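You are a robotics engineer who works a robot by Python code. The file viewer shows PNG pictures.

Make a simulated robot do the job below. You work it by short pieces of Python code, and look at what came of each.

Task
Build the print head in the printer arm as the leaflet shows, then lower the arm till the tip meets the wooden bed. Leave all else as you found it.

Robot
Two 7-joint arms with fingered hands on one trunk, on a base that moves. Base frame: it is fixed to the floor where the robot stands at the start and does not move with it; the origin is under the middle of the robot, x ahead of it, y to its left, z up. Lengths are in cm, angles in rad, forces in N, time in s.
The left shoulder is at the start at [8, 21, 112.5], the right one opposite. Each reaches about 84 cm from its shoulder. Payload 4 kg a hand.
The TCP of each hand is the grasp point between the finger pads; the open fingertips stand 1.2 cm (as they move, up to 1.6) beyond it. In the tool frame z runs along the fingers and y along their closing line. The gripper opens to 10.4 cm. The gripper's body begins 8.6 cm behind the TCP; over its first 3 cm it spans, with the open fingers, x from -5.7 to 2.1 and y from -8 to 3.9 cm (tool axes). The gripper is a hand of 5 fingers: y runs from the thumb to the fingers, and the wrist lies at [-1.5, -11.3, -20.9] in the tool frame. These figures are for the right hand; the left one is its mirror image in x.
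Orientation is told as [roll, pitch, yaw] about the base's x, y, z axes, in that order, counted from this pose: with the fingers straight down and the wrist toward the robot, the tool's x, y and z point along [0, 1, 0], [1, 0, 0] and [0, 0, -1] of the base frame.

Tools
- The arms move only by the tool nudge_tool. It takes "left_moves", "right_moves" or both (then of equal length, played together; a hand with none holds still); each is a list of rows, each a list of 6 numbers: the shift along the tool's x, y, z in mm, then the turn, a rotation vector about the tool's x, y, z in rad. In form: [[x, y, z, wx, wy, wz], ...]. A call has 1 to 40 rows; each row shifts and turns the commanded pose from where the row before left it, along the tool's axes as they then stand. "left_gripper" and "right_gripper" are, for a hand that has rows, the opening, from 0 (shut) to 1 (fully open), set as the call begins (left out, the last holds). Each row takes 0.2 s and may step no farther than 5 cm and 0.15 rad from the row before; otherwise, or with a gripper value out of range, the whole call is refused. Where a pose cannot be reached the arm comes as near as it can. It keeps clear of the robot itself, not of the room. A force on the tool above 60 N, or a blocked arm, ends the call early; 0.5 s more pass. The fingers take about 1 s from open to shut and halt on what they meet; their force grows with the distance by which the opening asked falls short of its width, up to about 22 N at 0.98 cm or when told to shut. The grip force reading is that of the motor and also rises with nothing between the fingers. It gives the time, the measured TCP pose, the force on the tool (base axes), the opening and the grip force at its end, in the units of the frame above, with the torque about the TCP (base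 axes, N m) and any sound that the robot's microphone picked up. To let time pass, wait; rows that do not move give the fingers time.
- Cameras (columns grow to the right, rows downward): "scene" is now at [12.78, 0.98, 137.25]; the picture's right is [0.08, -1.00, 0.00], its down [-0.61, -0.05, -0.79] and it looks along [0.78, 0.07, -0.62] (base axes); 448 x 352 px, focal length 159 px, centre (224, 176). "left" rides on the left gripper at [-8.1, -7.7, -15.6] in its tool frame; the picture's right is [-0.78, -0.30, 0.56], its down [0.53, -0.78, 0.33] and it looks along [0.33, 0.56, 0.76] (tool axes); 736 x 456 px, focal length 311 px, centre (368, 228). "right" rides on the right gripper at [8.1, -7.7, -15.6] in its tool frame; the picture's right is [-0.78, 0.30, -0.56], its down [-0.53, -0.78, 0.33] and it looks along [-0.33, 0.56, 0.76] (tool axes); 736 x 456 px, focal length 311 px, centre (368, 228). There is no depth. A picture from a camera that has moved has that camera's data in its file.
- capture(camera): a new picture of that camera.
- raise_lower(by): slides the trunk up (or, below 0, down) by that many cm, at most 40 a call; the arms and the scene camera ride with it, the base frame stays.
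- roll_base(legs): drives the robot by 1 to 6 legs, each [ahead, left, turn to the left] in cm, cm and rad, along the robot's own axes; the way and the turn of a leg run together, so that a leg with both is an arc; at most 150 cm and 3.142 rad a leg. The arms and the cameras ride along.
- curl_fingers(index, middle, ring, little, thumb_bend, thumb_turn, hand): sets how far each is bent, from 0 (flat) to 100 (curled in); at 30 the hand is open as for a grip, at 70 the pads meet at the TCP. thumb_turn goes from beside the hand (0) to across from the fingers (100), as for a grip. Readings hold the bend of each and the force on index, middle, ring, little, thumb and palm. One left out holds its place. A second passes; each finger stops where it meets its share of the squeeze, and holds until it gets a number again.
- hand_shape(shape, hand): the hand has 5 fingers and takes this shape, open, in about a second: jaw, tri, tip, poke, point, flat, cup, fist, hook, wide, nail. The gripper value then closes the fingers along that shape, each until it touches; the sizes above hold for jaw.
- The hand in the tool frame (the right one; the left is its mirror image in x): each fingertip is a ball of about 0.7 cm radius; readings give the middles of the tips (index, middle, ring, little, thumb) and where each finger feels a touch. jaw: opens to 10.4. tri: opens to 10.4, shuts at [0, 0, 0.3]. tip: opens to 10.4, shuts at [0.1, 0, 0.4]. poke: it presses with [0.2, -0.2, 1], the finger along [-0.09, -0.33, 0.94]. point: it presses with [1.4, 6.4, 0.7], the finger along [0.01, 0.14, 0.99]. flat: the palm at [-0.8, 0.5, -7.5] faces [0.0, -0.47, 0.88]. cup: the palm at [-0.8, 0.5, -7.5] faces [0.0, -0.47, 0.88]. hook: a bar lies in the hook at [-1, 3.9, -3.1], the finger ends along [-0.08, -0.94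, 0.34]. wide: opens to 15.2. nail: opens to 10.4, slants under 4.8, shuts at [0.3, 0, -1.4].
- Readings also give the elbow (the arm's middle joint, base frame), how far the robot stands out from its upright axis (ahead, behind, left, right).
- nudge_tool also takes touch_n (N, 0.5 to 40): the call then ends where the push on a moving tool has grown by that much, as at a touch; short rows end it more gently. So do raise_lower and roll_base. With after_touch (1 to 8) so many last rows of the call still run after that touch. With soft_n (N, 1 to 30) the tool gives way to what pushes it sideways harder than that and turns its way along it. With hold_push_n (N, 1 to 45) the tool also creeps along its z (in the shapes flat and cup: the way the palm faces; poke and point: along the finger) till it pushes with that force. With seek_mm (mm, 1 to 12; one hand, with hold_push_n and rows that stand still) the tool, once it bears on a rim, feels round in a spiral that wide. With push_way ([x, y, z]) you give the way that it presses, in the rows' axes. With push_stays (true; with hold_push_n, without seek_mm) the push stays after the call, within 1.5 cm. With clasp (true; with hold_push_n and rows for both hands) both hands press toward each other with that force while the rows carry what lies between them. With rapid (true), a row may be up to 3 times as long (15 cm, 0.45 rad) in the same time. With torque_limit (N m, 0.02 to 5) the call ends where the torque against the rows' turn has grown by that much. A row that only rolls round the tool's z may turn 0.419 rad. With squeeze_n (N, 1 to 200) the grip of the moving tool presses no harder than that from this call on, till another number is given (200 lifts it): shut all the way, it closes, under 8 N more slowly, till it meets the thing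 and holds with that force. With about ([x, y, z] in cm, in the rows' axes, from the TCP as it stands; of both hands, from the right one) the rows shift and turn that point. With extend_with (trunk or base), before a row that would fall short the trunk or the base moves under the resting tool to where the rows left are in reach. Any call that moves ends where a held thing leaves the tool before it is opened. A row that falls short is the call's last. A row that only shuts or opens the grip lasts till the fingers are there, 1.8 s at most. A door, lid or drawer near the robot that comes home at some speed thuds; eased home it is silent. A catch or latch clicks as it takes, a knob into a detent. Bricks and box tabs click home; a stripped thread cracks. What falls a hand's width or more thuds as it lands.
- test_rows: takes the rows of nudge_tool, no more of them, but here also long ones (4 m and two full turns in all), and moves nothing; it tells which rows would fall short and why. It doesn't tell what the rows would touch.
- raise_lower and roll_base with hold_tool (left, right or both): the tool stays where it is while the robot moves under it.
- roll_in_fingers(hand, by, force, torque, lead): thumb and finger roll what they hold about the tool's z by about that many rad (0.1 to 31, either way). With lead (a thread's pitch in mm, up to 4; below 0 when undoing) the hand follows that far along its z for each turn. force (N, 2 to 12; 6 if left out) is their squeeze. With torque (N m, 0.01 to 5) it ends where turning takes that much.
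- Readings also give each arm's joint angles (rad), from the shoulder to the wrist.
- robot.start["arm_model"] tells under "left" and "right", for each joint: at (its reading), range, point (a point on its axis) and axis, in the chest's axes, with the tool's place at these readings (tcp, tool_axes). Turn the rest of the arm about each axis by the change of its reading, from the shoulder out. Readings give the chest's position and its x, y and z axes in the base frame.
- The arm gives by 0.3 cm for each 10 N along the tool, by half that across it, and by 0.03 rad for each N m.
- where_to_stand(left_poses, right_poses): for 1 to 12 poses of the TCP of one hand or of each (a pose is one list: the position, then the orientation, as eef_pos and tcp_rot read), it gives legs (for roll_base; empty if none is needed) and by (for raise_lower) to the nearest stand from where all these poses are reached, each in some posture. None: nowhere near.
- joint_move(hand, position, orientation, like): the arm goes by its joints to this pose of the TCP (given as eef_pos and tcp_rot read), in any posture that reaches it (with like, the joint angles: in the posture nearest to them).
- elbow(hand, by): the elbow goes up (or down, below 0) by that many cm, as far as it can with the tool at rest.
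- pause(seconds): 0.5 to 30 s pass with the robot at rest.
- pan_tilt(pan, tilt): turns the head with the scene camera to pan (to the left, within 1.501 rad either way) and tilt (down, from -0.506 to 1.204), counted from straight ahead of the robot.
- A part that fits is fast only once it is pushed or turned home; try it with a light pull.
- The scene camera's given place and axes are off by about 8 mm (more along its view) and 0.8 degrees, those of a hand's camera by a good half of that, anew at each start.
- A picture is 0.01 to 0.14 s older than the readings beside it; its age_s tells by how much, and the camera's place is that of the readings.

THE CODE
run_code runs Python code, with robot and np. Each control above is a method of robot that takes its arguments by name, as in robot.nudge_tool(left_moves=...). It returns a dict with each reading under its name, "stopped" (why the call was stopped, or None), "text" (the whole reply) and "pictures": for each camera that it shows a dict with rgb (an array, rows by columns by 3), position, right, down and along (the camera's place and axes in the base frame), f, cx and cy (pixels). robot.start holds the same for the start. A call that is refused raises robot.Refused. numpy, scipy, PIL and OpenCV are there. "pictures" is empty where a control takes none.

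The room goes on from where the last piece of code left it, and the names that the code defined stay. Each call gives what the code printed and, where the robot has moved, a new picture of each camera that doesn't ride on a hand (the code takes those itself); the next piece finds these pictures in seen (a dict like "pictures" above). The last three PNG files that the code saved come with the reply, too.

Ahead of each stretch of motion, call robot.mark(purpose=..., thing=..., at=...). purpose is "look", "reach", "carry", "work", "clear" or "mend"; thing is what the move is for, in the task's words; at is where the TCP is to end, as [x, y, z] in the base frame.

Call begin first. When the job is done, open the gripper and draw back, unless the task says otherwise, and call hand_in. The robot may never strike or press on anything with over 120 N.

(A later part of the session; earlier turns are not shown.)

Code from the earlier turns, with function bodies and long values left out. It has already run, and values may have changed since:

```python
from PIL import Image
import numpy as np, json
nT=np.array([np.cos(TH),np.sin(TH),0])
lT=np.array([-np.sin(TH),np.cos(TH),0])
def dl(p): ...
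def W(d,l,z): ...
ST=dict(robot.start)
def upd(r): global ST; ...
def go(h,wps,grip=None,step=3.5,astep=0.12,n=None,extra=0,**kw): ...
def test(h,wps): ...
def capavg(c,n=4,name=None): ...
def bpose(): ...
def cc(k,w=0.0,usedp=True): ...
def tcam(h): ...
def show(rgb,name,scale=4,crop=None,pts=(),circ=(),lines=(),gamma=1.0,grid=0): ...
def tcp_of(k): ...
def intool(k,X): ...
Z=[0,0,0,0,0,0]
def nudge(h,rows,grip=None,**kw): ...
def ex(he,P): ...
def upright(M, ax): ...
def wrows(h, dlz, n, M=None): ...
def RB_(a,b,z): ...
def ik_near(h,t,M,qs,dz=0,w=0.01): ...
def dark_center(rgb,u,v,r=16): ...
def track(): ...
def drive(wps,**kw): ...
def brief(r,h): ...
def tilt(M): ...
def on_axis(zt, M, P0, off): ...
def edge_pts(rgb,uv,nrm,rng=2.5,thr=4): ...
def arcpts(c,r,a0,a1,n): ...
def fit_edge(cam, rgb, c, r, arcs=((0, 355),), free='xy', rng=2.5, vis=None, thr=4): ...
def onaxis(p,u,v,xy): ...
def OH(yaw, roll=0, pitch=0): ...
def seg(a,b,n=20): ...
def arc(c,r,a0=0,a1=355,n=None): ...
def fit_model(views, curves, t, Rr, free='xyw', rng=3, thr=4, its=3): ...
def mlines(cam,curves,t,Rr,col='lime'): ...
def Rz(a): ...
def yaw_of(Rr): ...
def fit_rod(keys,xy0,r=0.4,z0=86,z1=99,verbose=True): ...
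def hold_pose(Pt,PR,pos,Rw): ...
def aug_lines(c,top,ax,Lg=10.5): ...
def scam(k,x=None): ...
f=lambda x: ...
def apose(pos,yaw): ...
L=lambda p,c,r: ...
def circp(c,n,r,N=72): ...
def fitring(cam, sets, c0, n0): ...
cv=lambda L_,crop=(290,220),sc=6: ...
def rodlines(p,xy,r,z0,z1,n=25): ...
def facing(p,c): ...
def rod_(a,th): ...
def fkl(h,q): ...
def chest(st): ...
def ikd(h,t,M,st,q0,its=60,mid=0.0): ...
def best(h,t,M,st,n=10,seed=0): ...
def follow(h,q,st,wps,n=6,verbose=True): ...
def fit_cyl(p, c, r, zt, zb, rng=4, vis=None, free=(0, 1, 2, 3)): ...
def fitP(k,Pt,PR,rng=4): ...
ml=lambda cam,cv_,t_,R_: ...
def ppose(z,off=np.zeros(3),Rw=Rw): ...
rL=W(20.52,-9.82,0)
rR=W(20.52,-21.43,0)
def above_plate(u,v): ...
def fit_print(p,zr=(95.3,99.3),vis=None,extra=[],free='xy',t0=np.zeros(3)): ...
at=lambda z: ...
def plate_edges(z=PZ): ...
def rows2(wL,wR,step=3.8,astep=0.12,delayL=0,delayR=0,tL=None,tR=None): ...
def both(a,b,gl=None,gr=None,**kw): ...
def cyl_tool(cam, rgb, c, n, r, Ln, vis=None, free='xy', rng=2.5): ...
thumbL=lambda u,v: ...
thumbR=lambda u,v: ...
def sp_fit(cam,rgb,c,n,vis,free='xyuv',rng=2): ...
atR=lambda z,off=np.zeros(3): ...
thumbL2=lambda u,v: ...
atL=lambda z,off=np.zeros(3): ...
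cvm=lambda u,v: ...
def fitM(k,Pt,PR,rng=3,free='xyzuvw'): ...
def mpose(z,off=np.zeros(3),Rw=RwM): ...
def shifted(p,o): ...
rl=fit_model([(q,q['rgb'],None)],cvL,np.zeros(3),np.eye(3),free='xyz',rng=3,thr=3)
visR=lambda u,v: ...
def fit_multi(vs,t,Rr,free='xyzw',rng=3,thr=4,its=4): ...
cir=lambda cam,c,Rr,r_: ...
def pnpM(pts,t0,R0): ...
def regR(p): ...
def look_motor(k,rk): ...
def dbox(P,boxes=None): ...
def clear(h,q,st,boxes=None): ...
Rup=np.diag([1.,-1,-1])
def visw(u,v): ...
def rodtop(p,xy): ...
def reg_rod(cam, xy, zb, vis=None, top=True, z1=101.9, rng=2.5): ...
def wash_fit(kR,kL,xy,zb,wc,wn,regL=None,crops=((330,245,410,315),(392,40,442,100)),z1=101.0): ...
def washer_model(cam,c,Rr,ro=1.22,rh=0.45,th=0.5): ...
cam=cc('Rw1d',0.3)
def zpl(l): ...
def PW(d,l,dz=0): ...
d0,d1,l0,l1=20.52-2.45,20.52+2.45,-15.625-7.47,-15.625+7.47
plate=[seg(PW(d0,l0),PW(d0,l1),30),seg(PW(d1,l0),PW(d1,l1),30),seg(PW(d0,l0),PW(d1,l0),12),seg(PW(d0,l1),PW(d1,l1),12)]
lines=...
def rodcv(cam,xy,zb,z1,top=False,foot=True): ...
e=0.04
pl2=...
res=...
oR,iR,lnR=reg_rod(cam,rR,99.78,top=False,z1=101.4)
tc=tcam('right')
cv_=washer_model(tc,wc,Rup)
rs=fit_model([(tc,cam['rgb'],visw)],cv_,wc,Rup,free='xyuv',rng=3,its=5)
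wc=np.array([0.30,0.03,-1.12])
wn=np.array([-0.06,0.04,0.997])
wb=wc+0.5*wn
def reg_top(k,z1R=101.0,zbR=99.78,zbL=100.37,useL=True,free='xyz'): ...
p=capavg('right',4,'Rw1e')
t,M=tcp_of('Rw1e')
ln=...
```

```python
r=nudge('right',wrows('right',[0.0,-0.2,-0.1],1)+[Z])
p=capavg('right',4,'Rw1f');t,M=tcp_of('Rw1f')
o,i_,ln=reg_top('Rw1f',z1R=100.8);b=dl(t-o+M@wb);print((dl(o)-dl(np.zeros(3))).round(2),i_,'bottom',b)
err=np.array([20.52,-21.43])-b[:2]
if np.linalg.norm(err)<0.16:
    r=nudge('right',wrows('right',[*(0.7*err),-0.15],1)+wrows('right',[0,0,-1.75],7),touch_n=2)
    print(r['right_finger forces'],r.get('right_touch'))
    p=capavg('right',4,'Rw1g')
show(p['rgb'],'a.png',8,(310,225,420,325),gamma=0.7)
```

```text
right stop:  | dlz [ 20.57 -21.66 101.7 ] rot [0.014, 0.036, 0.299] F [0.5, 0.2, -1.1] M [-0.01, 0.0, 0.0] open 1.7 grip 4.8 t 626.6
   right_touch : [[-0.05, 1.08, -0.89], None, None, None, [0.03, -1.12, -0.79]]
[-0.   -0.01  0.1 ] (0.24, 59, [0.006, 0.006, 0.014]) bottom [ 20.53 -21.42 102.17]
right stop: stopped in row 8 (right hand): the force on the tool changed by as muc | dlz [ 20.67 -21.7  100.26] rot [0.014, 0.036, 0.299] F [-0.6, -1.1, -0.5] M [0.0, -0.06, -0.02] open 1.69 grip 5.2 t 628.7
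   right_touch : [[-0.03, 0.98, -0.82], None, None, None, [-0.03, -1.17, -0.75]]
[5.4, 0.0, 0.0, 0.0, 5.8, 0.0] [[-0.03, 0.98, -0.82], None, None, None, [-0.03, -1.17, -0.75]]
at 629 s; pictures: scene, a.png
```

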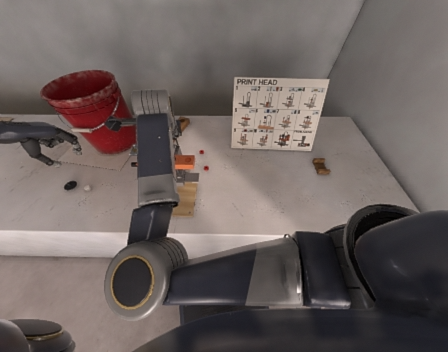

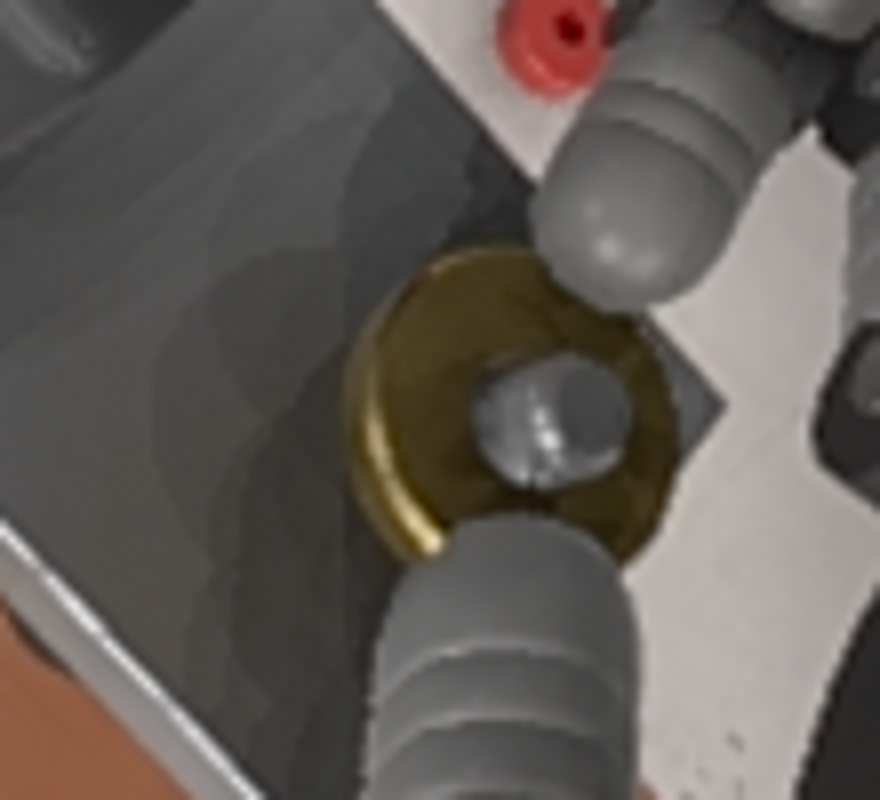

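```python
robot.mark(purpose='clear',thing='brass washer',at=[float(x) for x in W(20.6,-21.7,103.3)])
r=nudge('right',[Z,Z]+wrows('right',[0,0,3.0],2),grip=0.40)
p=capavg('right',4,'Rw1h')
show(p['rgb'],'a.png',3,(100,30,480,420),gamma=0.7)
n2=W(34.98,-30.5,71.77)
st=(*bpose(),ST['chest position'][2]);print(st)
for hd in (0.9,1.05,1.2,1.35):
    M1=OH(hd);t1=W(34.98,-30.5,71.65)-M1@np.array([0.1,0,0])
    wps=[(W(28,-29,103),OH(0.6)),(W(34,-33,95),OH(hd-0.1)),(t1+[0,0,14],M1),(t1+[0,0,7],M1),(t1,M1)]
    q=np.array(ST['right_joint angles']);print(hd)
    for w in wps:
        q,wm=follow('right',q,st,[w]);print('   ',{k:float(v) for k,v in clear('right',q,st).items()})
```

```text
right stop:  | dlz [ 20.64 -21.67 103.23] rot [0.014, 0.036, 0.299] F [-0.5, -0.3, -0.2] M [0.0, -0.02, -0.01] open 4.15 grip 0.0 t 630.7
(np.float64(-30.569887439052277), np.float64(-42.078964234975096), np.float64(0.2652075033411623), 116.47)
0.9
[ 28. -29. 103.] err 0.0 mg 0.63 [-0.94  1.53  1.25  1.33 -1.04 -1.37 -0.68] [ -9. -32. 115.]
    {'fore': 19.9, 'wrist': 13.4, 'cam': 13.9, 'elb': 25.1}
[ 34. -33.  95.] err 0.0 mg 0.68 [-0.68  1.42  1.36  1.14 -0.81 -1.33 -1.  ] [ -2. -35. 112.]
    {'fore': 16.5, 'wrist': 13.0, 'cam': 11.2, 'elb': 19.5}
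[ 35. -31.  86.] err 0.0 mg 0.83 [-0.61  1.26  1.38  0.93 -0.66 -1.17 -1.06] [ -1. -37. 107.]
    {'fore': 10.7, 'wrist': 7.4, 'cam': 4.2, 'elb': 17.4}
[ 35. -31.  79.] err 0.0 mg 0.77 [-0.56  1.13  1.36  0.81 -0.55 -1.04 -1.07] [ -1. -39. 103.]
    {'fore': 7.4, 'wrist': 6.8, 'cam': -0.3, 'elb': 16.4}
[ 35. -31.  72.] err 0.0 mg 0.56 [-0.46  1.03  1.3   0.59 -0.46 -0.87 -1.07] [  0. -42. 101.]
    {'fore': 6.6, 'wrist': 6.5, 'cam': 0.8, 'elb': 16.3}
1.05
[ 28. -29. 103.] err 0.0 mg 0.63 [-0.94  1.53  1.25  1.33 -1.04 -1.37 -0.68] [ -9. -32. 115.]
    {'fore': 19.9, 'wrist': 13.4, 'cam': 13.9, 'elb': 25.1}
[ 34. -33.  95.] err 0.0 mg 0.61 [-0.62  1.44  1.38  1.08 -0.78 -1.4  -1.14] [ -0. -36. 112.]
    {'fore': 16.9, 'wrist': 13.6, 'cam': 12.6, 'elb': 19.1}
[ 35. -31.  86.] err 0.0 mg 0.77 [-0.54  1.28  1.4   0.85 -0.64 -1.23 -1.2 ] [  1. -38. 108.]
    {'fore': 11.4, 'wrist': 8.3, 'cam': 5.0, 'elb': 16.9}
[ 35. -31.  79.] err 0.0 mg 0.69 [-0.49  1.15  1.36  0.72 -0.53 -1.1  -1.22] [  1. -40. 104.]
    {'fore': 8.2, 'wrist': 7.7, 'cam': 1.4, 'elb': 15.9}
[ 35. -31.  72.] err 0.0 mg 0.45 [-0.37  1.06  1.3   0.49 -0.45 -0.92 -1.22] [  2. -43. 101.]
    {'fore': 7.6, 'wrist': 7.4, 'cam': 1.7, 'elb': 15.9}
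1.2
[ 28. -29. 103.] err 0.0 mg 0.63 [-0.94  1.53  1.25  1.33 -1.04 -1.37 -0.68] [ -9. -32. 115.]
    {'fore': 19.9, 'wrist': 13.4, 'cam': 13.9, 'elb': 25.1}
[ 34. -33.  95.] err 0.0 mg 0.55 [-0.57  1.46  1.39  1.01 -0.76 -1.46 -1.26] [  1. -37. 113.]
    {'fore': 17.4, 'wrist': 14.1, 'cam': 14.0, 'elb': 18.9}
[ 35. -31.  86.] err 0.0 mg 0.72 [-0.47  1.3   1.4   0.76 -0.64 -1.29 -1.32] [  2. -40. 108.]
    {'fore': 12.1, 'wrist': 9.1, 'cam': 6.0, 'elb': 16.6}
[ 35. -31.  79.] err 0.0 mg 0.58 [-0.41  1.18  1.36  0.61 -0.54 -1.15 -1.34] [  3. -42. 105.]
    {'fore': 9.0, 'wrist': 8.5, 'cam': 3.0, 'elb': 15.6}
[ 35. -31.  72.] err 0.0 mg 0.3 [-0.27  1.09  1.28  0.34 -0.47 -0.95 -1.34] [  4. -45. 102.]
    {'fore': 8.6, 'wrist': 8.3, 'cam': 3.1, 'elb': 16.0}
1.35
[ 28. -29. 103.] err 0.0 mg 0.63 [-0.94  1.53  1.25  1.33 -1.04 -1.37 -0.68] [ -9. -32. 115.]
    {'fore': 19.9, 'wrist': 13.4, 'cam': 13.9, 'elb': 25.1}
[ 34. -33.  95.] err 0.0 mg 0.49 [-0.5   1.47  1.4   0.92 -0.76 -1.52 -1.37] [  2. -38. 113.]
    {'fore': 18.0, 'wrist': 14.7, 'cam': 15.2, 'elb': 18.9}
[ 35. -31.  86.] err 0.0 mg 0.6 [-0.4   1.32  1.4   0.63 -0.65 -1.34 -1.42] [  4. -41. 109.]
    {'fore': 12.8, 'wrist': 9.9, 'cam': 7.1, 'elb': 16.7}
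[ 35. -31.  79.] err 0.0 mg 0.43 [-0.32  1.21  1.35  0.47 -0.55 -1.19 -1.44] [  5. -43. 106.]
    {'fore': 9.9, 'wrist': 9.4, 'cam': 4.7, 'elb': 15.8}
[ 35. -31.  72.] err 0.02 mg 0.03 [-0.11  1.15  1.25  0.07 -0.52 -0.94 -1.4 ] [  7. -49. 104.]
    {'fore': 10.0, 'wrist': 9.1, 'cam': 4.5, 'elb': 17.6}
at 631 s; pictures: scene, a.png
```

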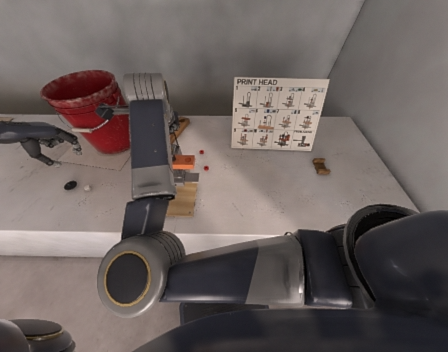

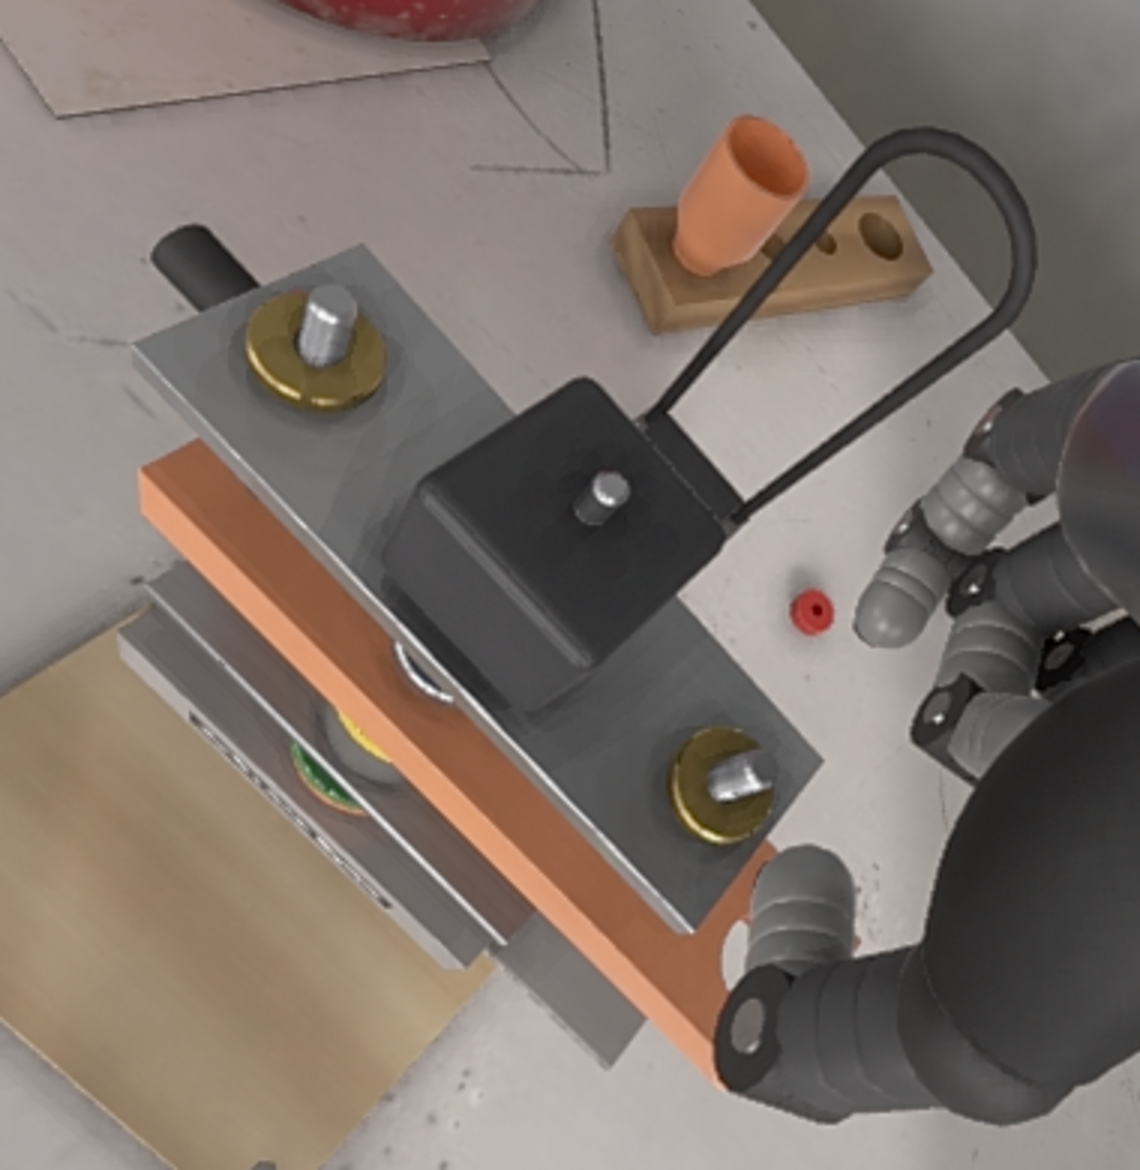

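```python
M1=OH(1.2);t1=W(34.98,-30.5,71.65)-M1@np.array([0.1,0,0])
robot.mark(purpose='reach',thing='red thumb nut',at=[float(x) for x in t1])
r=upd(robot.hand_shape(shape='tip',hand='right'));print(r['right_fingertips'],r['right_opening'],r['stopped'])
wps=[(W(28,-29,103.5),OH(0.62)),(W(34.5,-33.5,95),OH(1.05)),(W(35.6,-32.5,84),M1),(W(35.3,-31.2,77),M1),(t1+[0,0,2.6],M1)]
r=test('right',wps+[(t1,M1)])
if 'every row is in reach' in r['text']:
    r=go('right',wps,grip=0.44,step=3.5,extra=1)
    print(r['right_fingertips'],r['right_elbow'])
    p=capavg('right',4,'Rn2a');cam=cc('Rn2a',0.3)
    show(p['rgb'],'a.png',5,(270,200,460,370),gamma=0.7,lines=[L(cam,n2,1.45),L(cam,n2,0.42)])
    show(p['rgb'],'b.png',2,None,gamma=0.7)
```

```text
[[-0.04, 5.86, 0.23], [-0.96, -0.41, -4.69], [-2.49, -0.78, -5.63], [-3.59, -0.88, -6.15], [0.07, -5.79, 0.23]] 9.87 None
every row is in reach
right fingertips at the last pose, as now bent (base frame): [[88.8, 6.5, 71.3], [89.6, 0.2, 76.2], [91.2, -0.1, 77.1], [92.3, -0.3, 77.7], [88.5, -5.1, 71.3]]
right stop:  | dlz [ 34.89 -30.45  74.09] rot [0.004, 0.003, 1.198] F [-0.2, 0.8, 1.5] M [0.0, 0.0, 0.02] open 4.62 grip 0.0 t 635.3
[[0.05, 3.02, 0.37], [-0.96, -0.41, -4.69], [-2.56, -0.72, -5.41], [-3.57, -0.9, -6.17], [0.07, -3.12, 0.24]] [62.66, -21.43, 104.39]
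at 635 s; pictures: scene, a.png, b.png
```

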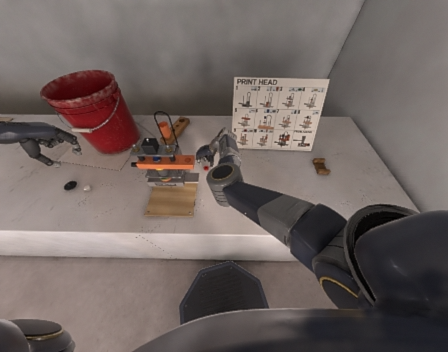

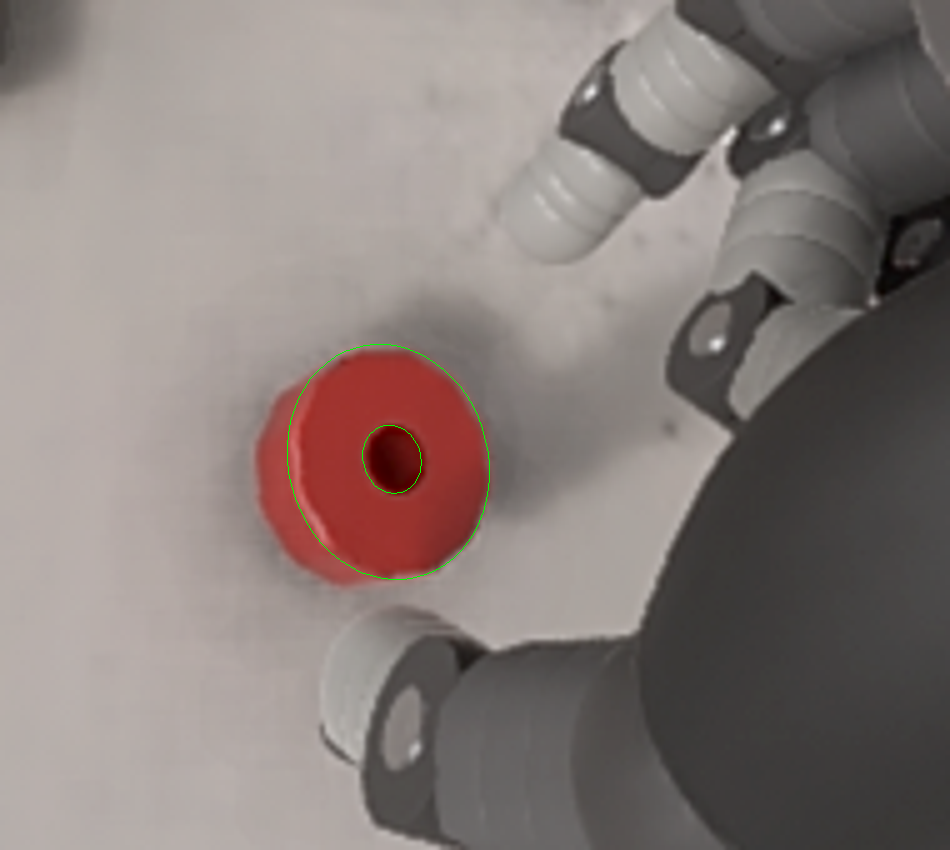

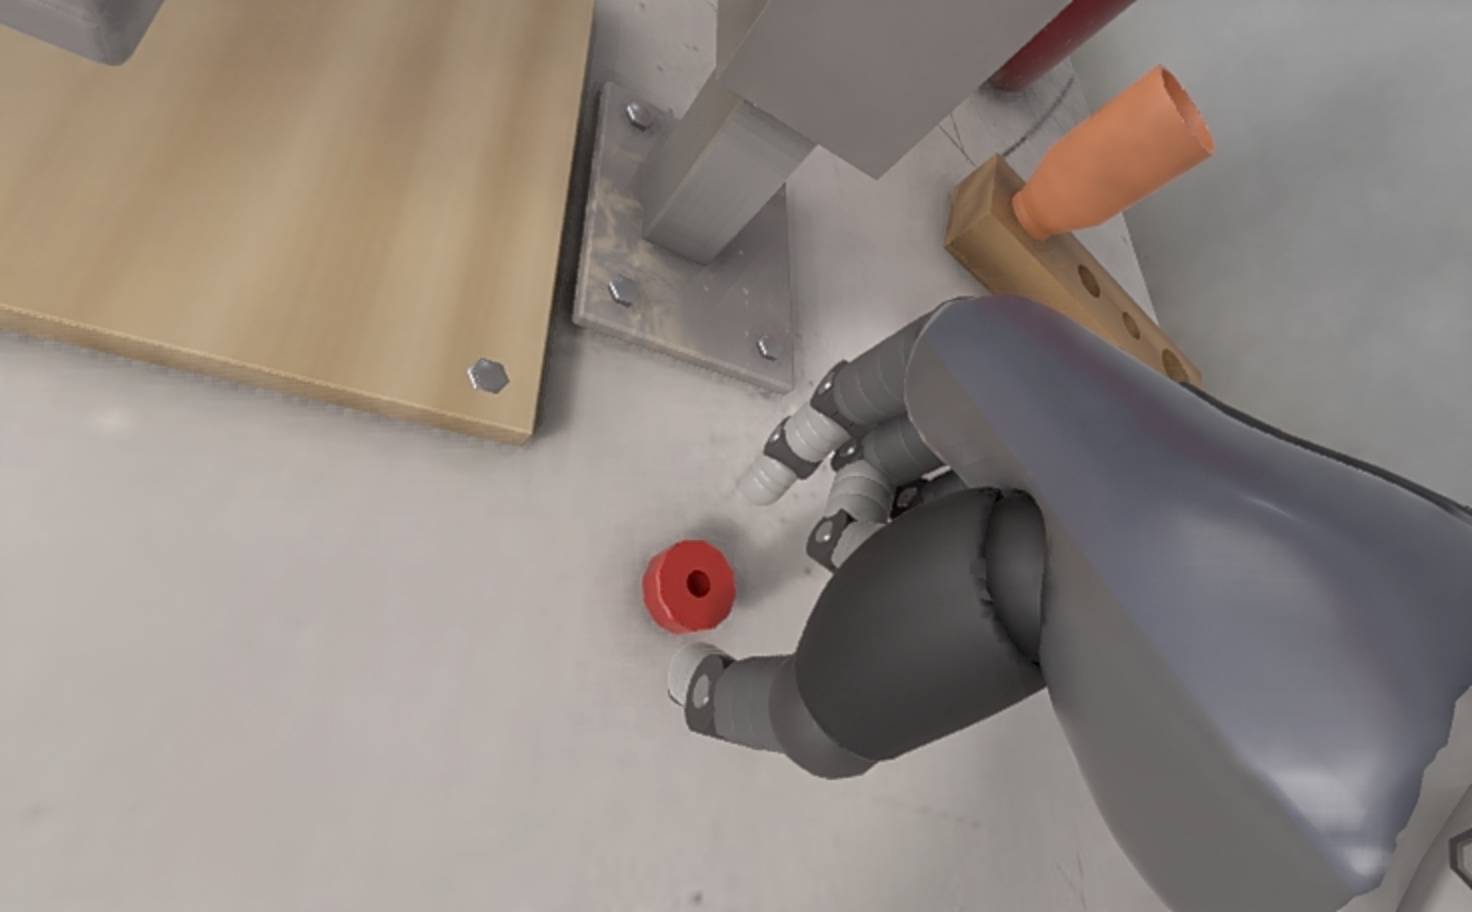

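```python
def nut_model(cam,c,Rr,ro=1.42,rh=0.42,th=0.95):
    pm=dict(position=Rr.T@(cam['position']-c));a0=facing(pm,np.zeros(3))
    return [arc([0,0,0],rh,0,355,36),arc([0,0,-0.04],ro-0.02,a0+95,a0+265,30),arc([0,0,-th],ro-0.02,a0-80,a0+80,30)]+rodlines(pm,np.zeros(3),ro,-th+0.1,-0.1,5)
cam=cc('Rn2a',0.3)
for th in (0.8,0.9,1.0,1.1):
  for ro in (1.40,1.44):
    cv_=nut_model(cam,n2,np.eye(3),ro=ro,th=th);res=fit_model([(cam,cam['rgb'],None)],cv_,n2,np.eye(3),free='xy',rng=3,its=4)
    print(th,ro,dl(res[0]),res[2:],'in tool',intool('Rn2a',res[0]).round(2))
cv_=nut_model(cam,n2,np.eye(3));res=fit_model([(cam,cam['rgb'],None)],cv_,n2,np.eye(3),free='xy',rng=3,its=4)
show(cam['rgb'],'a.png',10,(310,255,390,330),gamma=0.7,lines=ml(cam,cv_,res[0],res[1]))
```

```text
0.8 1.4 [ 35.05 -30.49  71.77] (0.13, 83, [0.005, 0.005]) in tool [-0.1   0.02  2.32]
0.8 1.44 [ 35.04 -30.51  71.77] (0.19, 82, [0.005, 0.005]) in tool [-0.09  0.    2.32]
0.9 1.4 [ 35.05 -30.49  71.77] (0.13, 84, [0.005, 0.005]) in tool [-0.1   0.02  2.32]
0.9 1.44 [ 35.03 -30.51  71.77] (0.26, 98, [0.005, 0.006]) in tool [-0.09 -0.01  2.32]
1.0 1.4 [ 35.04 -30.49  71.77] (0.24, 98, [0.005, 0.005]) in tool [-0.09  0.01  2.32]
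1.0 1.44 [ 35.04 -30.5   71.77] (0.24, 100, [0.005, 0.005]) in tool [-0.09  0.    2.32]
1.1 1.4 [ 35.05 -30.5   71.77] (0.25, 106, [0.005, 0.004]) in tool [-0.1   0.01  2.32]
1.1 1.44 [ 35.05 -30.5   71.77] (0.19, 100, [0.004, 0.005]) in tool [-0.1   0.01  2.32]
at 635 s; pictures: a.png
```

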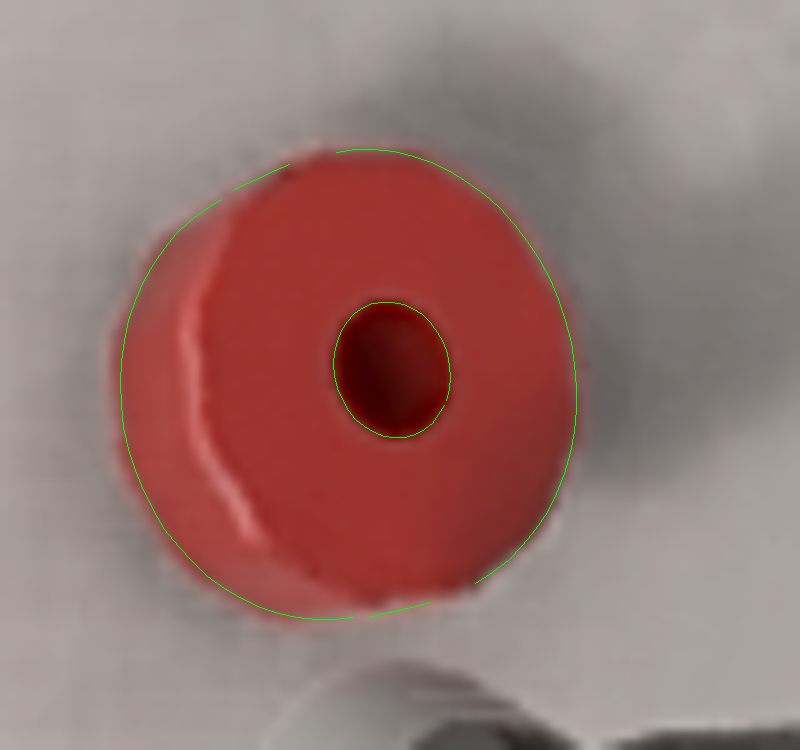

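```python
r=nudge('right',[[-1.6,0.4,13,0,0,0],[0,0,13,0,0,0],Z])
def nut_model(cam,c,Rr,ro=1.43,rh=0.42,th=1.12):
    pm=dict(position=Rr.T@(cam['position']-c));a0=facing(pm,np.zeros(3))
    return [arc([0,0,0],rh,0,355,36),arc([0,0,-0.04],ro-0.02,a0+95,a0+265,30),arc([0,0,-th],ro-0.02,a0-80,a0+80,30)]+rodlines(pm,np.zeros(3),ro,-th+0.1,-0.1,5)
p=capavg('right',4,'Rn2b');cam=cc('Rn2b',0.3);n2=W(35.04,-30.5,71.77)
cv_=nut_model(cam,n2,np.eye(3));res=fit_model([(cam,cam['rgb'],None)],cv_,n2,np.eye(3),free='xy',rng=3,its=4)
print(dl(res[0]),res[2:],'in tool',intool('Rn2b',res[0]).round(2))
show(cam['rgb'],'a.png',7,(310,220,430,340),gamma=0.7,lines=ml(cam,cv_,res[0],res[1]))
```

```text
right stop:  | dlz [ 35.14 -30.46  71.47] rot [0.004, 0.004, 1.198] F [-0.5, -0.1, 0.5] M [0.01, -0.01, 0.01] open 4.62 grip 0.2 t 636.2
[ 35.03 -30.52  71.77] (0.24, 98, [0.004, 0.004]) in tool [ 0.12 -0.12 -0.32]
at 636 s; pictures: scene, a.png
```

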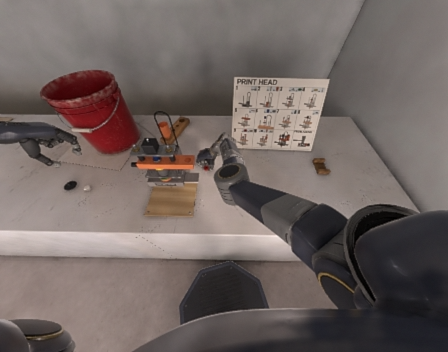

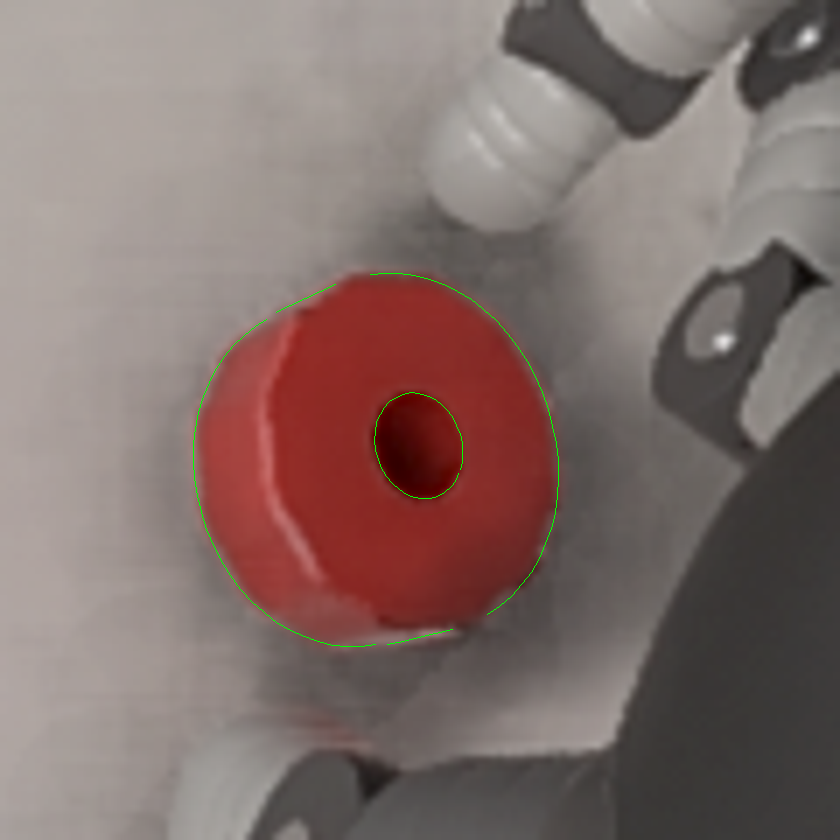

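```python
r=nudge('right',[Z,Z],grip=0,squeeze_n=6)
print(r['right_finger forces'],r.get('right_touch'),r['right_fingertips'])
if r['right_opening']>2.2:
    robot.mark(purpose='carry',thing='red thumb nut',at=[float(x) for x in W(20.5,-9.9,103.3)])
    r=nudge('right',wrows('right',[0.1,-0.3,2.4],2))
    print(r['right_finger forces'],r.get('right_touch'),r['right_fingertips'])
p=capavg('right',4,'Rn2c');tc=tcam('right');rgb=p['rgb']
c0=np.array([0.1,-0.03,-0.32]);cv_=nut_model(tc,c0,Rup)
for free in ('xy','xyuv','xyzuv'):
    res=fit_model([(tc,rgb,None)],cv_,c0,Rup,free=free,rng=3,its=4)
    print(free,res[0].round(2),(-res[1][:,2]).round(3),res[2:])
show(rgb,'a.png',8,(315,230,425,335),gamma=0.7,lines=ml(tc,cv_,res[0],res[1]))
```

```text
right stop:  | dlz [ 35.14 -30.44  71.47] rot [0.004, 0.003, 1.198] F [0.9, 0.1, -0.7] M [-0.01, -0.01, -0.02] open 2.49 grip 6.5 t 638.1
   right_mean force : [-0.04, 0.1, 0.02]
   right_touch : [[0.11, 1.3, 0.36], None, None, None, [0.0, -1.47, 0.28]]
[5.4, 0.0, 0.0, 0.0, 5.6, 0.1] [[0.11, 1.3, 0.36], None, None, None, [0.0, -1.47, 0.28]] [[-0.05, 1.75, 0.39], [-0.83, -0.28, -5.41], [-2.4, -0.63, -6.17], [-3.57, -0.66, -6.76], [-0.01, -2.15, 0.27]]
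right stop:  | dlz [ 35.58 -30.69  74.01] rot [0.004, 0.003, 1.198] F [-0.2, 0.3, 0.1] M [-0.03, -0.06, 0.02] open 2.49 grip 6.0 t 639.0
   right_touch : [[0.13, 1.36, 0.42], None, None, None, [-0.04, -1.46, 0.31]]
[5.4, 0.0, 0.0, 0.0, 5.5, 0.0] [[0.13, 1.36, 0.42], None, None, None, [-0.04, -1.46, 0.31]] [[-0.05, 1.75, 0.39], [-0.79, -0.28, -5.76], [-2.51, -0.54, -6.54], [-3.73, -0.47, -6.98], [-0.01, -2.15, 0.27]]
xy [ 0.1  -0.05 -0.32] [-0. -0.  1.] (0.23, 95, [0.005, 0.005])
xyuv [ 0.1  -0.04 -0.32] [-0.01 -0.03  1.  ] (0.24, 96, [0.006, 0.007, 0.011, 0.01])
xyzuv [ 0.03  0.03 -0.18] [-0.01 -0.01  1.  ] (0.22, 99, [0.019, 0.02, 0.038, 0.012, 0.009])
at 639 s; pictures: scene, a.png
```

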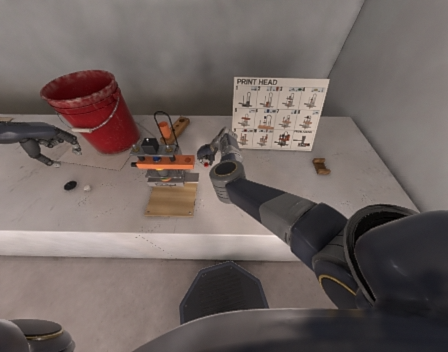

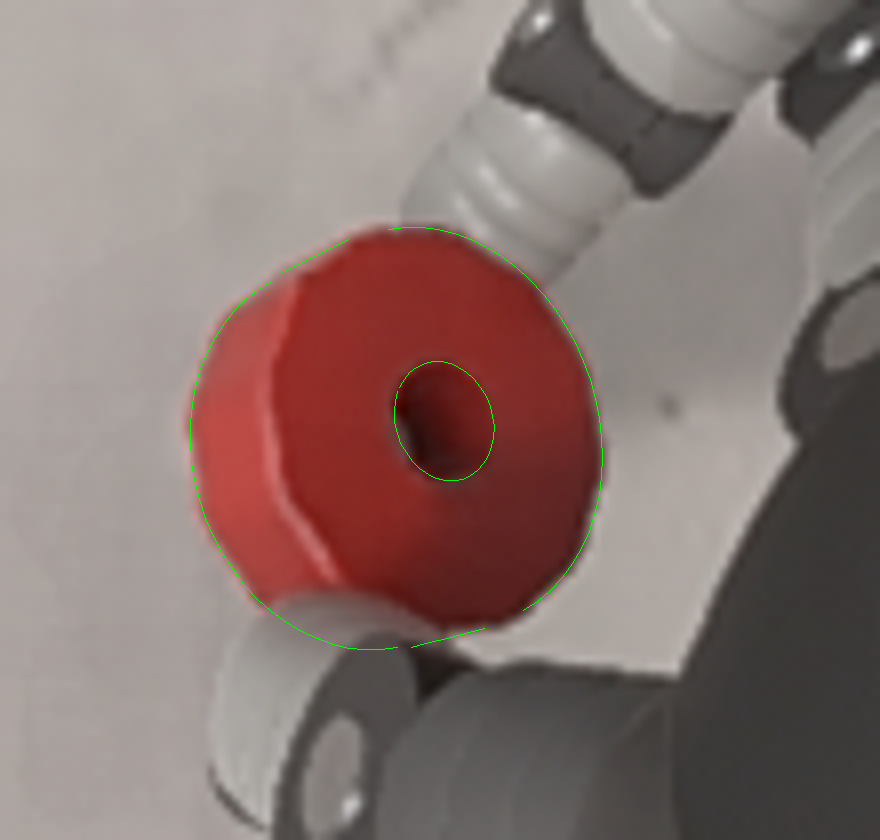

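```python
nc=np.array([0.09,-0.04,-0.3]);nn=np.array([-0.01,-0.02,1.0]);nb=nc+1.65*nn
Mh=OH(0.3);Mh=upright(Mh,nn/np.linalg.norm(nn))
tgt=np.array([*rL[:2],102.75])-Mh@nb;print(dl(tgt))
wps=[(W(35.8,-32,80),OH(1.2)),(W(35.5,-33,90),OH(1.1)),(W(32,-30,102),OH(0.75)),(W(26,-19,107.5),OH(0.42)),(W(21.5,-10.8,107),Mh),(tgt+[0,0,1.2],Mh),(tgt,Mh)]
q=np.array(ST['right_joint angles'])
for w in wps:
    q,wm=follow('right',q,st,[w]);print('   ',{k:float(v) for k,v in clear('right',q,st).items()})
r=test('right',wps)
if 'every row is in reach' in r['text']:
    robot.mark(purpose='carry',thing='red thumb nut',at=[float(x) for x in tgt])
    r=go('right',wps,step=3.2,extra=2)
    p=capavg('right',4,'Rn2d');pl=capavg('left',4,'Ln2d');cam=cc('Rn2d',0.3);cl_=shifted(cc('Ln2d',0.3),rl[0])
    a=show(p['rgb'],None,5,(270,220,430,380),gamma=0.7,lines=rodtop(cam,rL));b=show(pl['rgb'],None,9,(380,20,456,112),gamma=0.7,lines=rodtop(cl_,rL))
    im=Image.new('RGB',(1500,840));im.paste(a,(0,0));im.paste(b,(800,0));im.save('a.png')
```

```text
[ 20.59  -9.89 104.1 ]
[ 36. -32.  80.] err 0.0 mg 0.6 [-0.39  1.22  1.4   0.63 -0.58 -1.19 -1.37] [  3. -42. 106.]
    {'fore': 10.6, 'wrist': 10.0, 'cam': 4.7, 'elb': 15.7}
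[ 35. -33.  90.] err 0.0 mg 0.62 [-0.5   1.33  1.31  0.9  -0.62 -1.39 -1.24] [  2. -39. 109.]
    {'fore': 14.4, 'wrist': 12.0, 'cam': 10.3, 'elb': 17.0}
[ 32. -30. 102.] err 0.0 mg 0.57 [-0.75  1.49  1.19  1.16 -0.87 -1.43 -0.8 ] [ -3. -34. 113.]
    {'fore': 18.6, 'wrist': 15.0, 'cam': 14.4, 'elb': 21.0}
[ 26. -19. 108.] err 0.0 mg 0.61 [-0.99  1.55  1.03  1.02 -1.18 -1.37 -0.1 ] [-10. -31. 115.]
    {'fore': 19.0, 'wrist': 11.7, 'cam': 15.9, 'elb': 26.2}
[ 21. -11. 107.] err 0.0 mg 0.62 [-1.06  1.55  0.94  0.78 -1.29 -1.35  0.34] [-12. -31. 115.]
    {'fore': 18.9, 'wrist': 10.5, 'cam': 17.8, 'elb': 27.6}
[ 21. -10. 105.] err 0.0 mg 0.66 [-1.07  1.51  0.92  0.78 -1.27 -1.34  0.37] [-12. -31. 113.]
    {'fore': 17.9, 'wrist': 9.0, 'cam': 16.8, 'elb': 27.5}
[ 21. -10. 104.] err 0.0 mg 0.68 [-1.08  1.48  0.91  0.8  -1.24 -1.33  0.37] [-12. -31. 113.]
    {'fore': 16.9, 'wrist': 7.8, 'cam': 15.8, 'elb': 27.3}
every row is in reach
right fingertips at the last pose, as now bent (base frame): [[69.0, 15.6, 103.6], [67.8, 13.6, 109.8], [68.6, 12.0, 110.4], [69.4, 11.1, 110.9], [66.0, 13.3, 103.6]]
right stop:  | dlz [ 20.33 -10.09 104.08] rot [0.012, -0.023, 0.304] F [0.2, 0.2, -1.3] M [-0.02, -0.02, 0.01] open 2.55 grip 6.3 t 644.0
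   right_mean force : [0.53, -0.19, 0.04]
   right_touch : [[0.09, 1.28, 0.4], None, None, None, [0.03, -1.53, 0.35]]
at 644 s; pictures: scene, a.png
```

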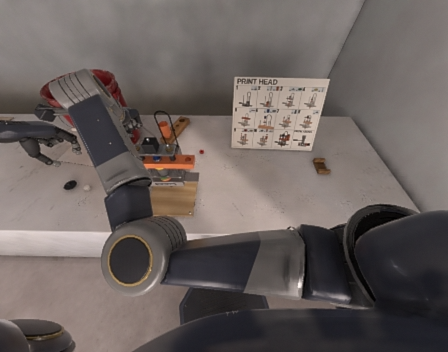

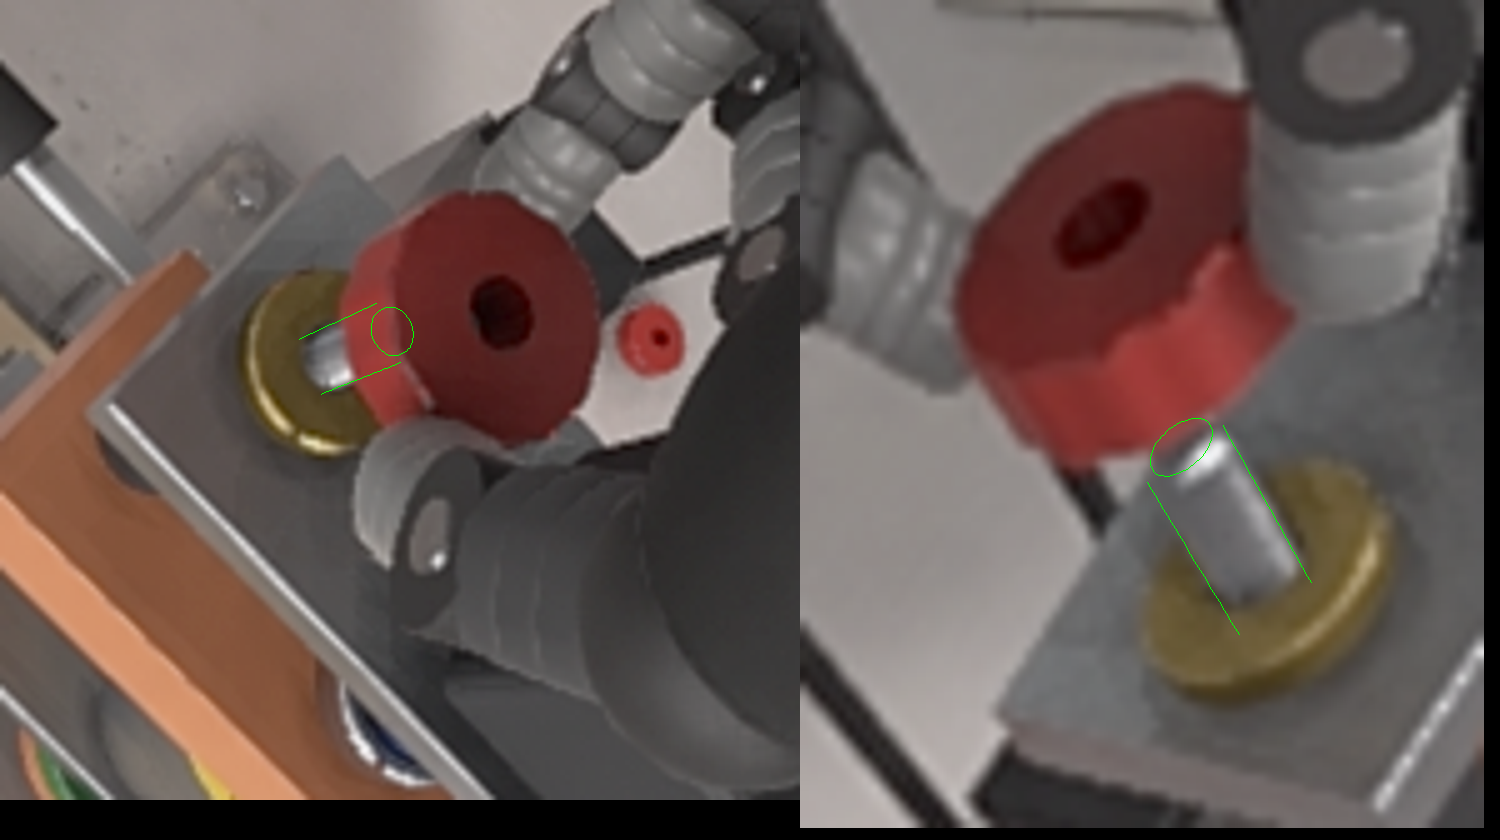

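```python
cam=cc('Rw1h',0.3)
cv_=rodcv(cam,rR,100.28,101.9,top=True)+rodcv(cam,rL,100.37,101.9,top=True)
res=fit_model([(cam,cam['rgb'],None)],cv_,np.zeros(3),np.eye(3),free='xyz',rng=3,its=4);print(res[0],res[2:])
ref=shifted(cam,res[0])
def wash_out(cam,c,ro=1.21):
    a0=facing(cam,c);return [arc(c+[0,0,-0.06],ro,a0+95,a0+265,24),arc(c+[0,0,-0.44],ro,a0-80,a0+80,24)]
WL=fit_model([(ref,ref['rgb'],None)],wash_out(ref,W(20.52,-9.82,100.37)),np.zeros(3),np.eye(3),free='xy')[0]+W(20.52,-9.82,100.37)
WR=fit_model([(ref,ref['rgb'],None)],wash_out(ref,W(20.52,-21.43,100.28)),np.zeros(3),np.eye(3),free='xy')[0]+W(20.52,-21.43,100.28)
print(dl(WL),dl(WR))
Rb=np.c_[nT,lT,[0,0,1]]
def edgefit(cv,free):
    r_=fit_model([(ref,ref['rgb'],None)],[(cv[0]@Rb,cv[1]@Rb)],np.zeros(3),Rb,free=free,rng=3);print((r_[0]@Rb).round(3),r_[2:]);return (cv[0]+r_[0],cv[1])
E_left=edgefit(seg(PW(d0+0.3,l1),PW(d1-0.3,l1),14),'y')
E_backL=edgefit(seg(PW(d1,-11.5),PW(d1,-8.4),12),'x')
E_backR=edgefit(seg(PW(d1,-22.8),PW(d1,-19.8),12),'x')
E_right=edgefit(seg(PW(d0+0.3,l0),PW(d1-0.3,l0),14),'y')
E_frontL=edgefit(seg(PW(d0,-15,-0.5),PW(d0,-8.4,-0.5),20),'x')
E_frontR=edgefit(seg(PW(d0,-22.8,-0.5),PW(d0,-16,-0.5),20),'x')
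def nut_fit(kR,kL,side,nc,nn,z1=100.9,crops=((290,230,420,370),(380,20,456,112))):
    cam=cc(kR,0.3);xy,Wc=(rL,WL) if side=='L' else (rR,WR)
    if side=='L': cv_=rodcv(cam,xy,Wc[2],z1)+wash_out(cam,Wc)[1:]+[E_left,E_frontL]
    else: cv_=rodcv(cam,xy,Wc[2],z1)+wash_out(cam,Wc)[1:]+[E_frontL,E_frontR,E_left,E_backL]
    t,M=tcp_of(kR)
    for free in ('xyz','xy'):
        res=fit_model([(cam,cam['rgb'],None)],cv_,np.zeros(3),np.eye(3),free=free,rng=3,its=4);o=res[0]
        print('R',free,(o@Rb).round(2),res[2:],'top',dl(t-o+M@nc),'bottom',dl(t-o+M@(nc+1.65*nn)))
    lnR=ml(cam,cv_,res[0],res[1]);cR=shifted(cam,o);c0=t-o+M@nc
    nz=-(M@nn);nz/=np.linalg.norm(nz);xx=np.cross([0,1,0],nz);xx/=np.linalg.norm(xx);Rr=np.c_[xx,np.cross(nz,xx),nz]
    vs=[(cR,cR['rgb'],nut_model(cR,c0,Rr))]
    if kL:
        cl_=shifted(cc(kL,0.3),rl[0]);cv_=rodcv(cl_,xy,Wc[2],101.5)+wash_out(cl_,Wc)
        res=fit_model([(cl_,cl_['rgb'],None)],cv_,np.zeros(3),np.eye(3),free='xy',rng=3,its=4);print('L',(res[0]@Rb).round(2),res[2:])
        lnL=ml(cl_,cv_,res[0],res[1]);cL=shifted(cl_,res[0]);vs.append((cL,cL['rgb'],nut_model(cL,c0,Rr)))
    for free in (('xyz','xyzuv') if kL else ('xy','xyuv')):
        res=fit_multi(vs,c0,Rr,free=free,rng=2.5);print(free,dl(res[0]),(res[1][:,2]@Rb).round(3),'bottom',dl(res[0]-1.65*res[1][:,2]),res[2:])
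    a=show(cR['rgb'],None,6,crops[0],gamma=0.7,lines=lnR+ml(cR,nut_model(cR,c0,Rr),res[0],res[1]))
    im=Image.new('RGB',(1500,840));im.paste(a,(0,0))
    if kL: im.paste(show(cL['rgb'],None,9,crops[1],gamma=0.7,lines=lnL+ml(cL,nut_model(cL,c0,Rr),res[0],res[1])),(800,0))
    im.save('a.png');return res
res=nut_fit('Rn2d','Ln2d','L',nc,nn)
```

```text
[ 0.09 -0.16 -0.01] (0.17, 75, [0.005, 0.005, 0.013])
[ 20.52  -9.74 100.37] [ 20.53 -21.51 100.28]
[-0.    0.09  0.  ] (0.28, 13, [0.009])
[0.11 0.   0.  ] (0.0, 12, [0.007])
[0.05 0.   0.  ] (0.06, 12, [0.008])
[ 0.   -0.04  0.  ] (0.2, 14, [0.009])
[0.14 0.   0.  ] (0.04, 3, [0.01])
[0.17 0.   0.  ] (0.23, 20, [0.007])
R xyz [ 0.03 -0.06  0.23] (0.32, 39, [0.059, 0.007, 0.121]) top [ 20.26  -9.98 104.17] bottom [ 20.26  -9.97 102.52]
R xy [ 0.17 -0.11  0.  ] (0.38, 42, [0.013, 0.008]) top [ 20.11  -9.93 104.4 ] bottom [ 20.12  -9.93 102.75]
L [ 0.1  -0.08  0.  ] (0.25, 54, [0.014, 0.007])
xyz [ 20.13  -9.93 104.38] [-0. -0.  1.] bottom [ 20.13  -9.92 102.73] (0.24, 190)
xyzuv [ 20.13  -9.93 104.38] [ 0. -0.  1.] bottom [ 20.12  -9.93 102.73] (0.25, 191)
at 644 s; pictures: a.png
```

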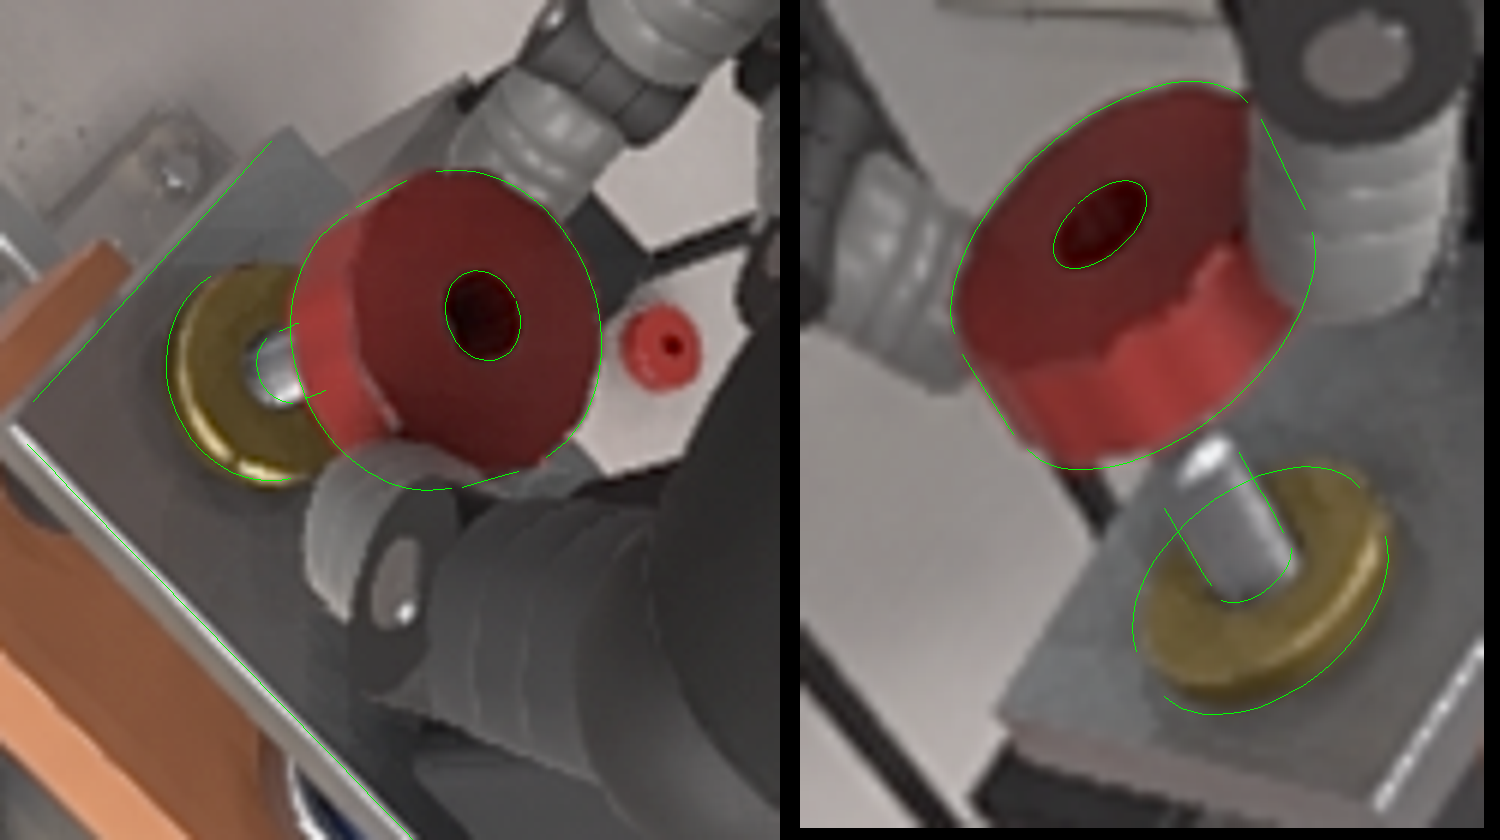

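```python
WL=W(20.50,-9.79,100.37)
r=nudge('right',wrows('right',[0.30,0.12,-0.35],1)+[Z])
p=capavg('right',4,'Rn2e');pl=capavg('left',4,'Ln2e')
res=nut_fit('Rn2e','Ln2e','L',nc,nn,z1=100.7)
```

```text
right stop:  | dlz [ 20.53  -9.98 103.68] rot [0.012, -0.023, 0.304] F [1.2, -0.1, -0.7] M [-0.01, 0.0, 0.03] open 2.55 grip 5.5 t 644.5
   right_touch : [[0.03, 1.28, 0.39], None, None, None, [-0.01, -1.48, 0.42]]
R xyz [ 0.27 -0.2  -0.29] (0.16, 75, [0.047, 0.006, 0.102]) top [ 20.26  -9.77 104.27] bottom [ 20.27  -9.77 102.62]
R xy [ 0.16 -0.15  0.  ] (0.24, 71, [0.007, 0.005]) top [ 20.37  -9.82 103.98] bottom [ 20.37  -9.82 102.33]
L [ 0.11 -0.07  0.  ] (0.25, 65, [0.01, 0.007])
xyz [ 20.37  -9.8  104.  ] [-0. -0.  1.] bottom [ 20.37  -9.8  102.35] (0.13, 185)
xyzuv [ 20.36  -9.8  104.  ] [-0. -0.  1.] bottom [ 20.37  -9.8  102.35] (0.14, 186)
at 645 s; pictures: scene, a.png
```

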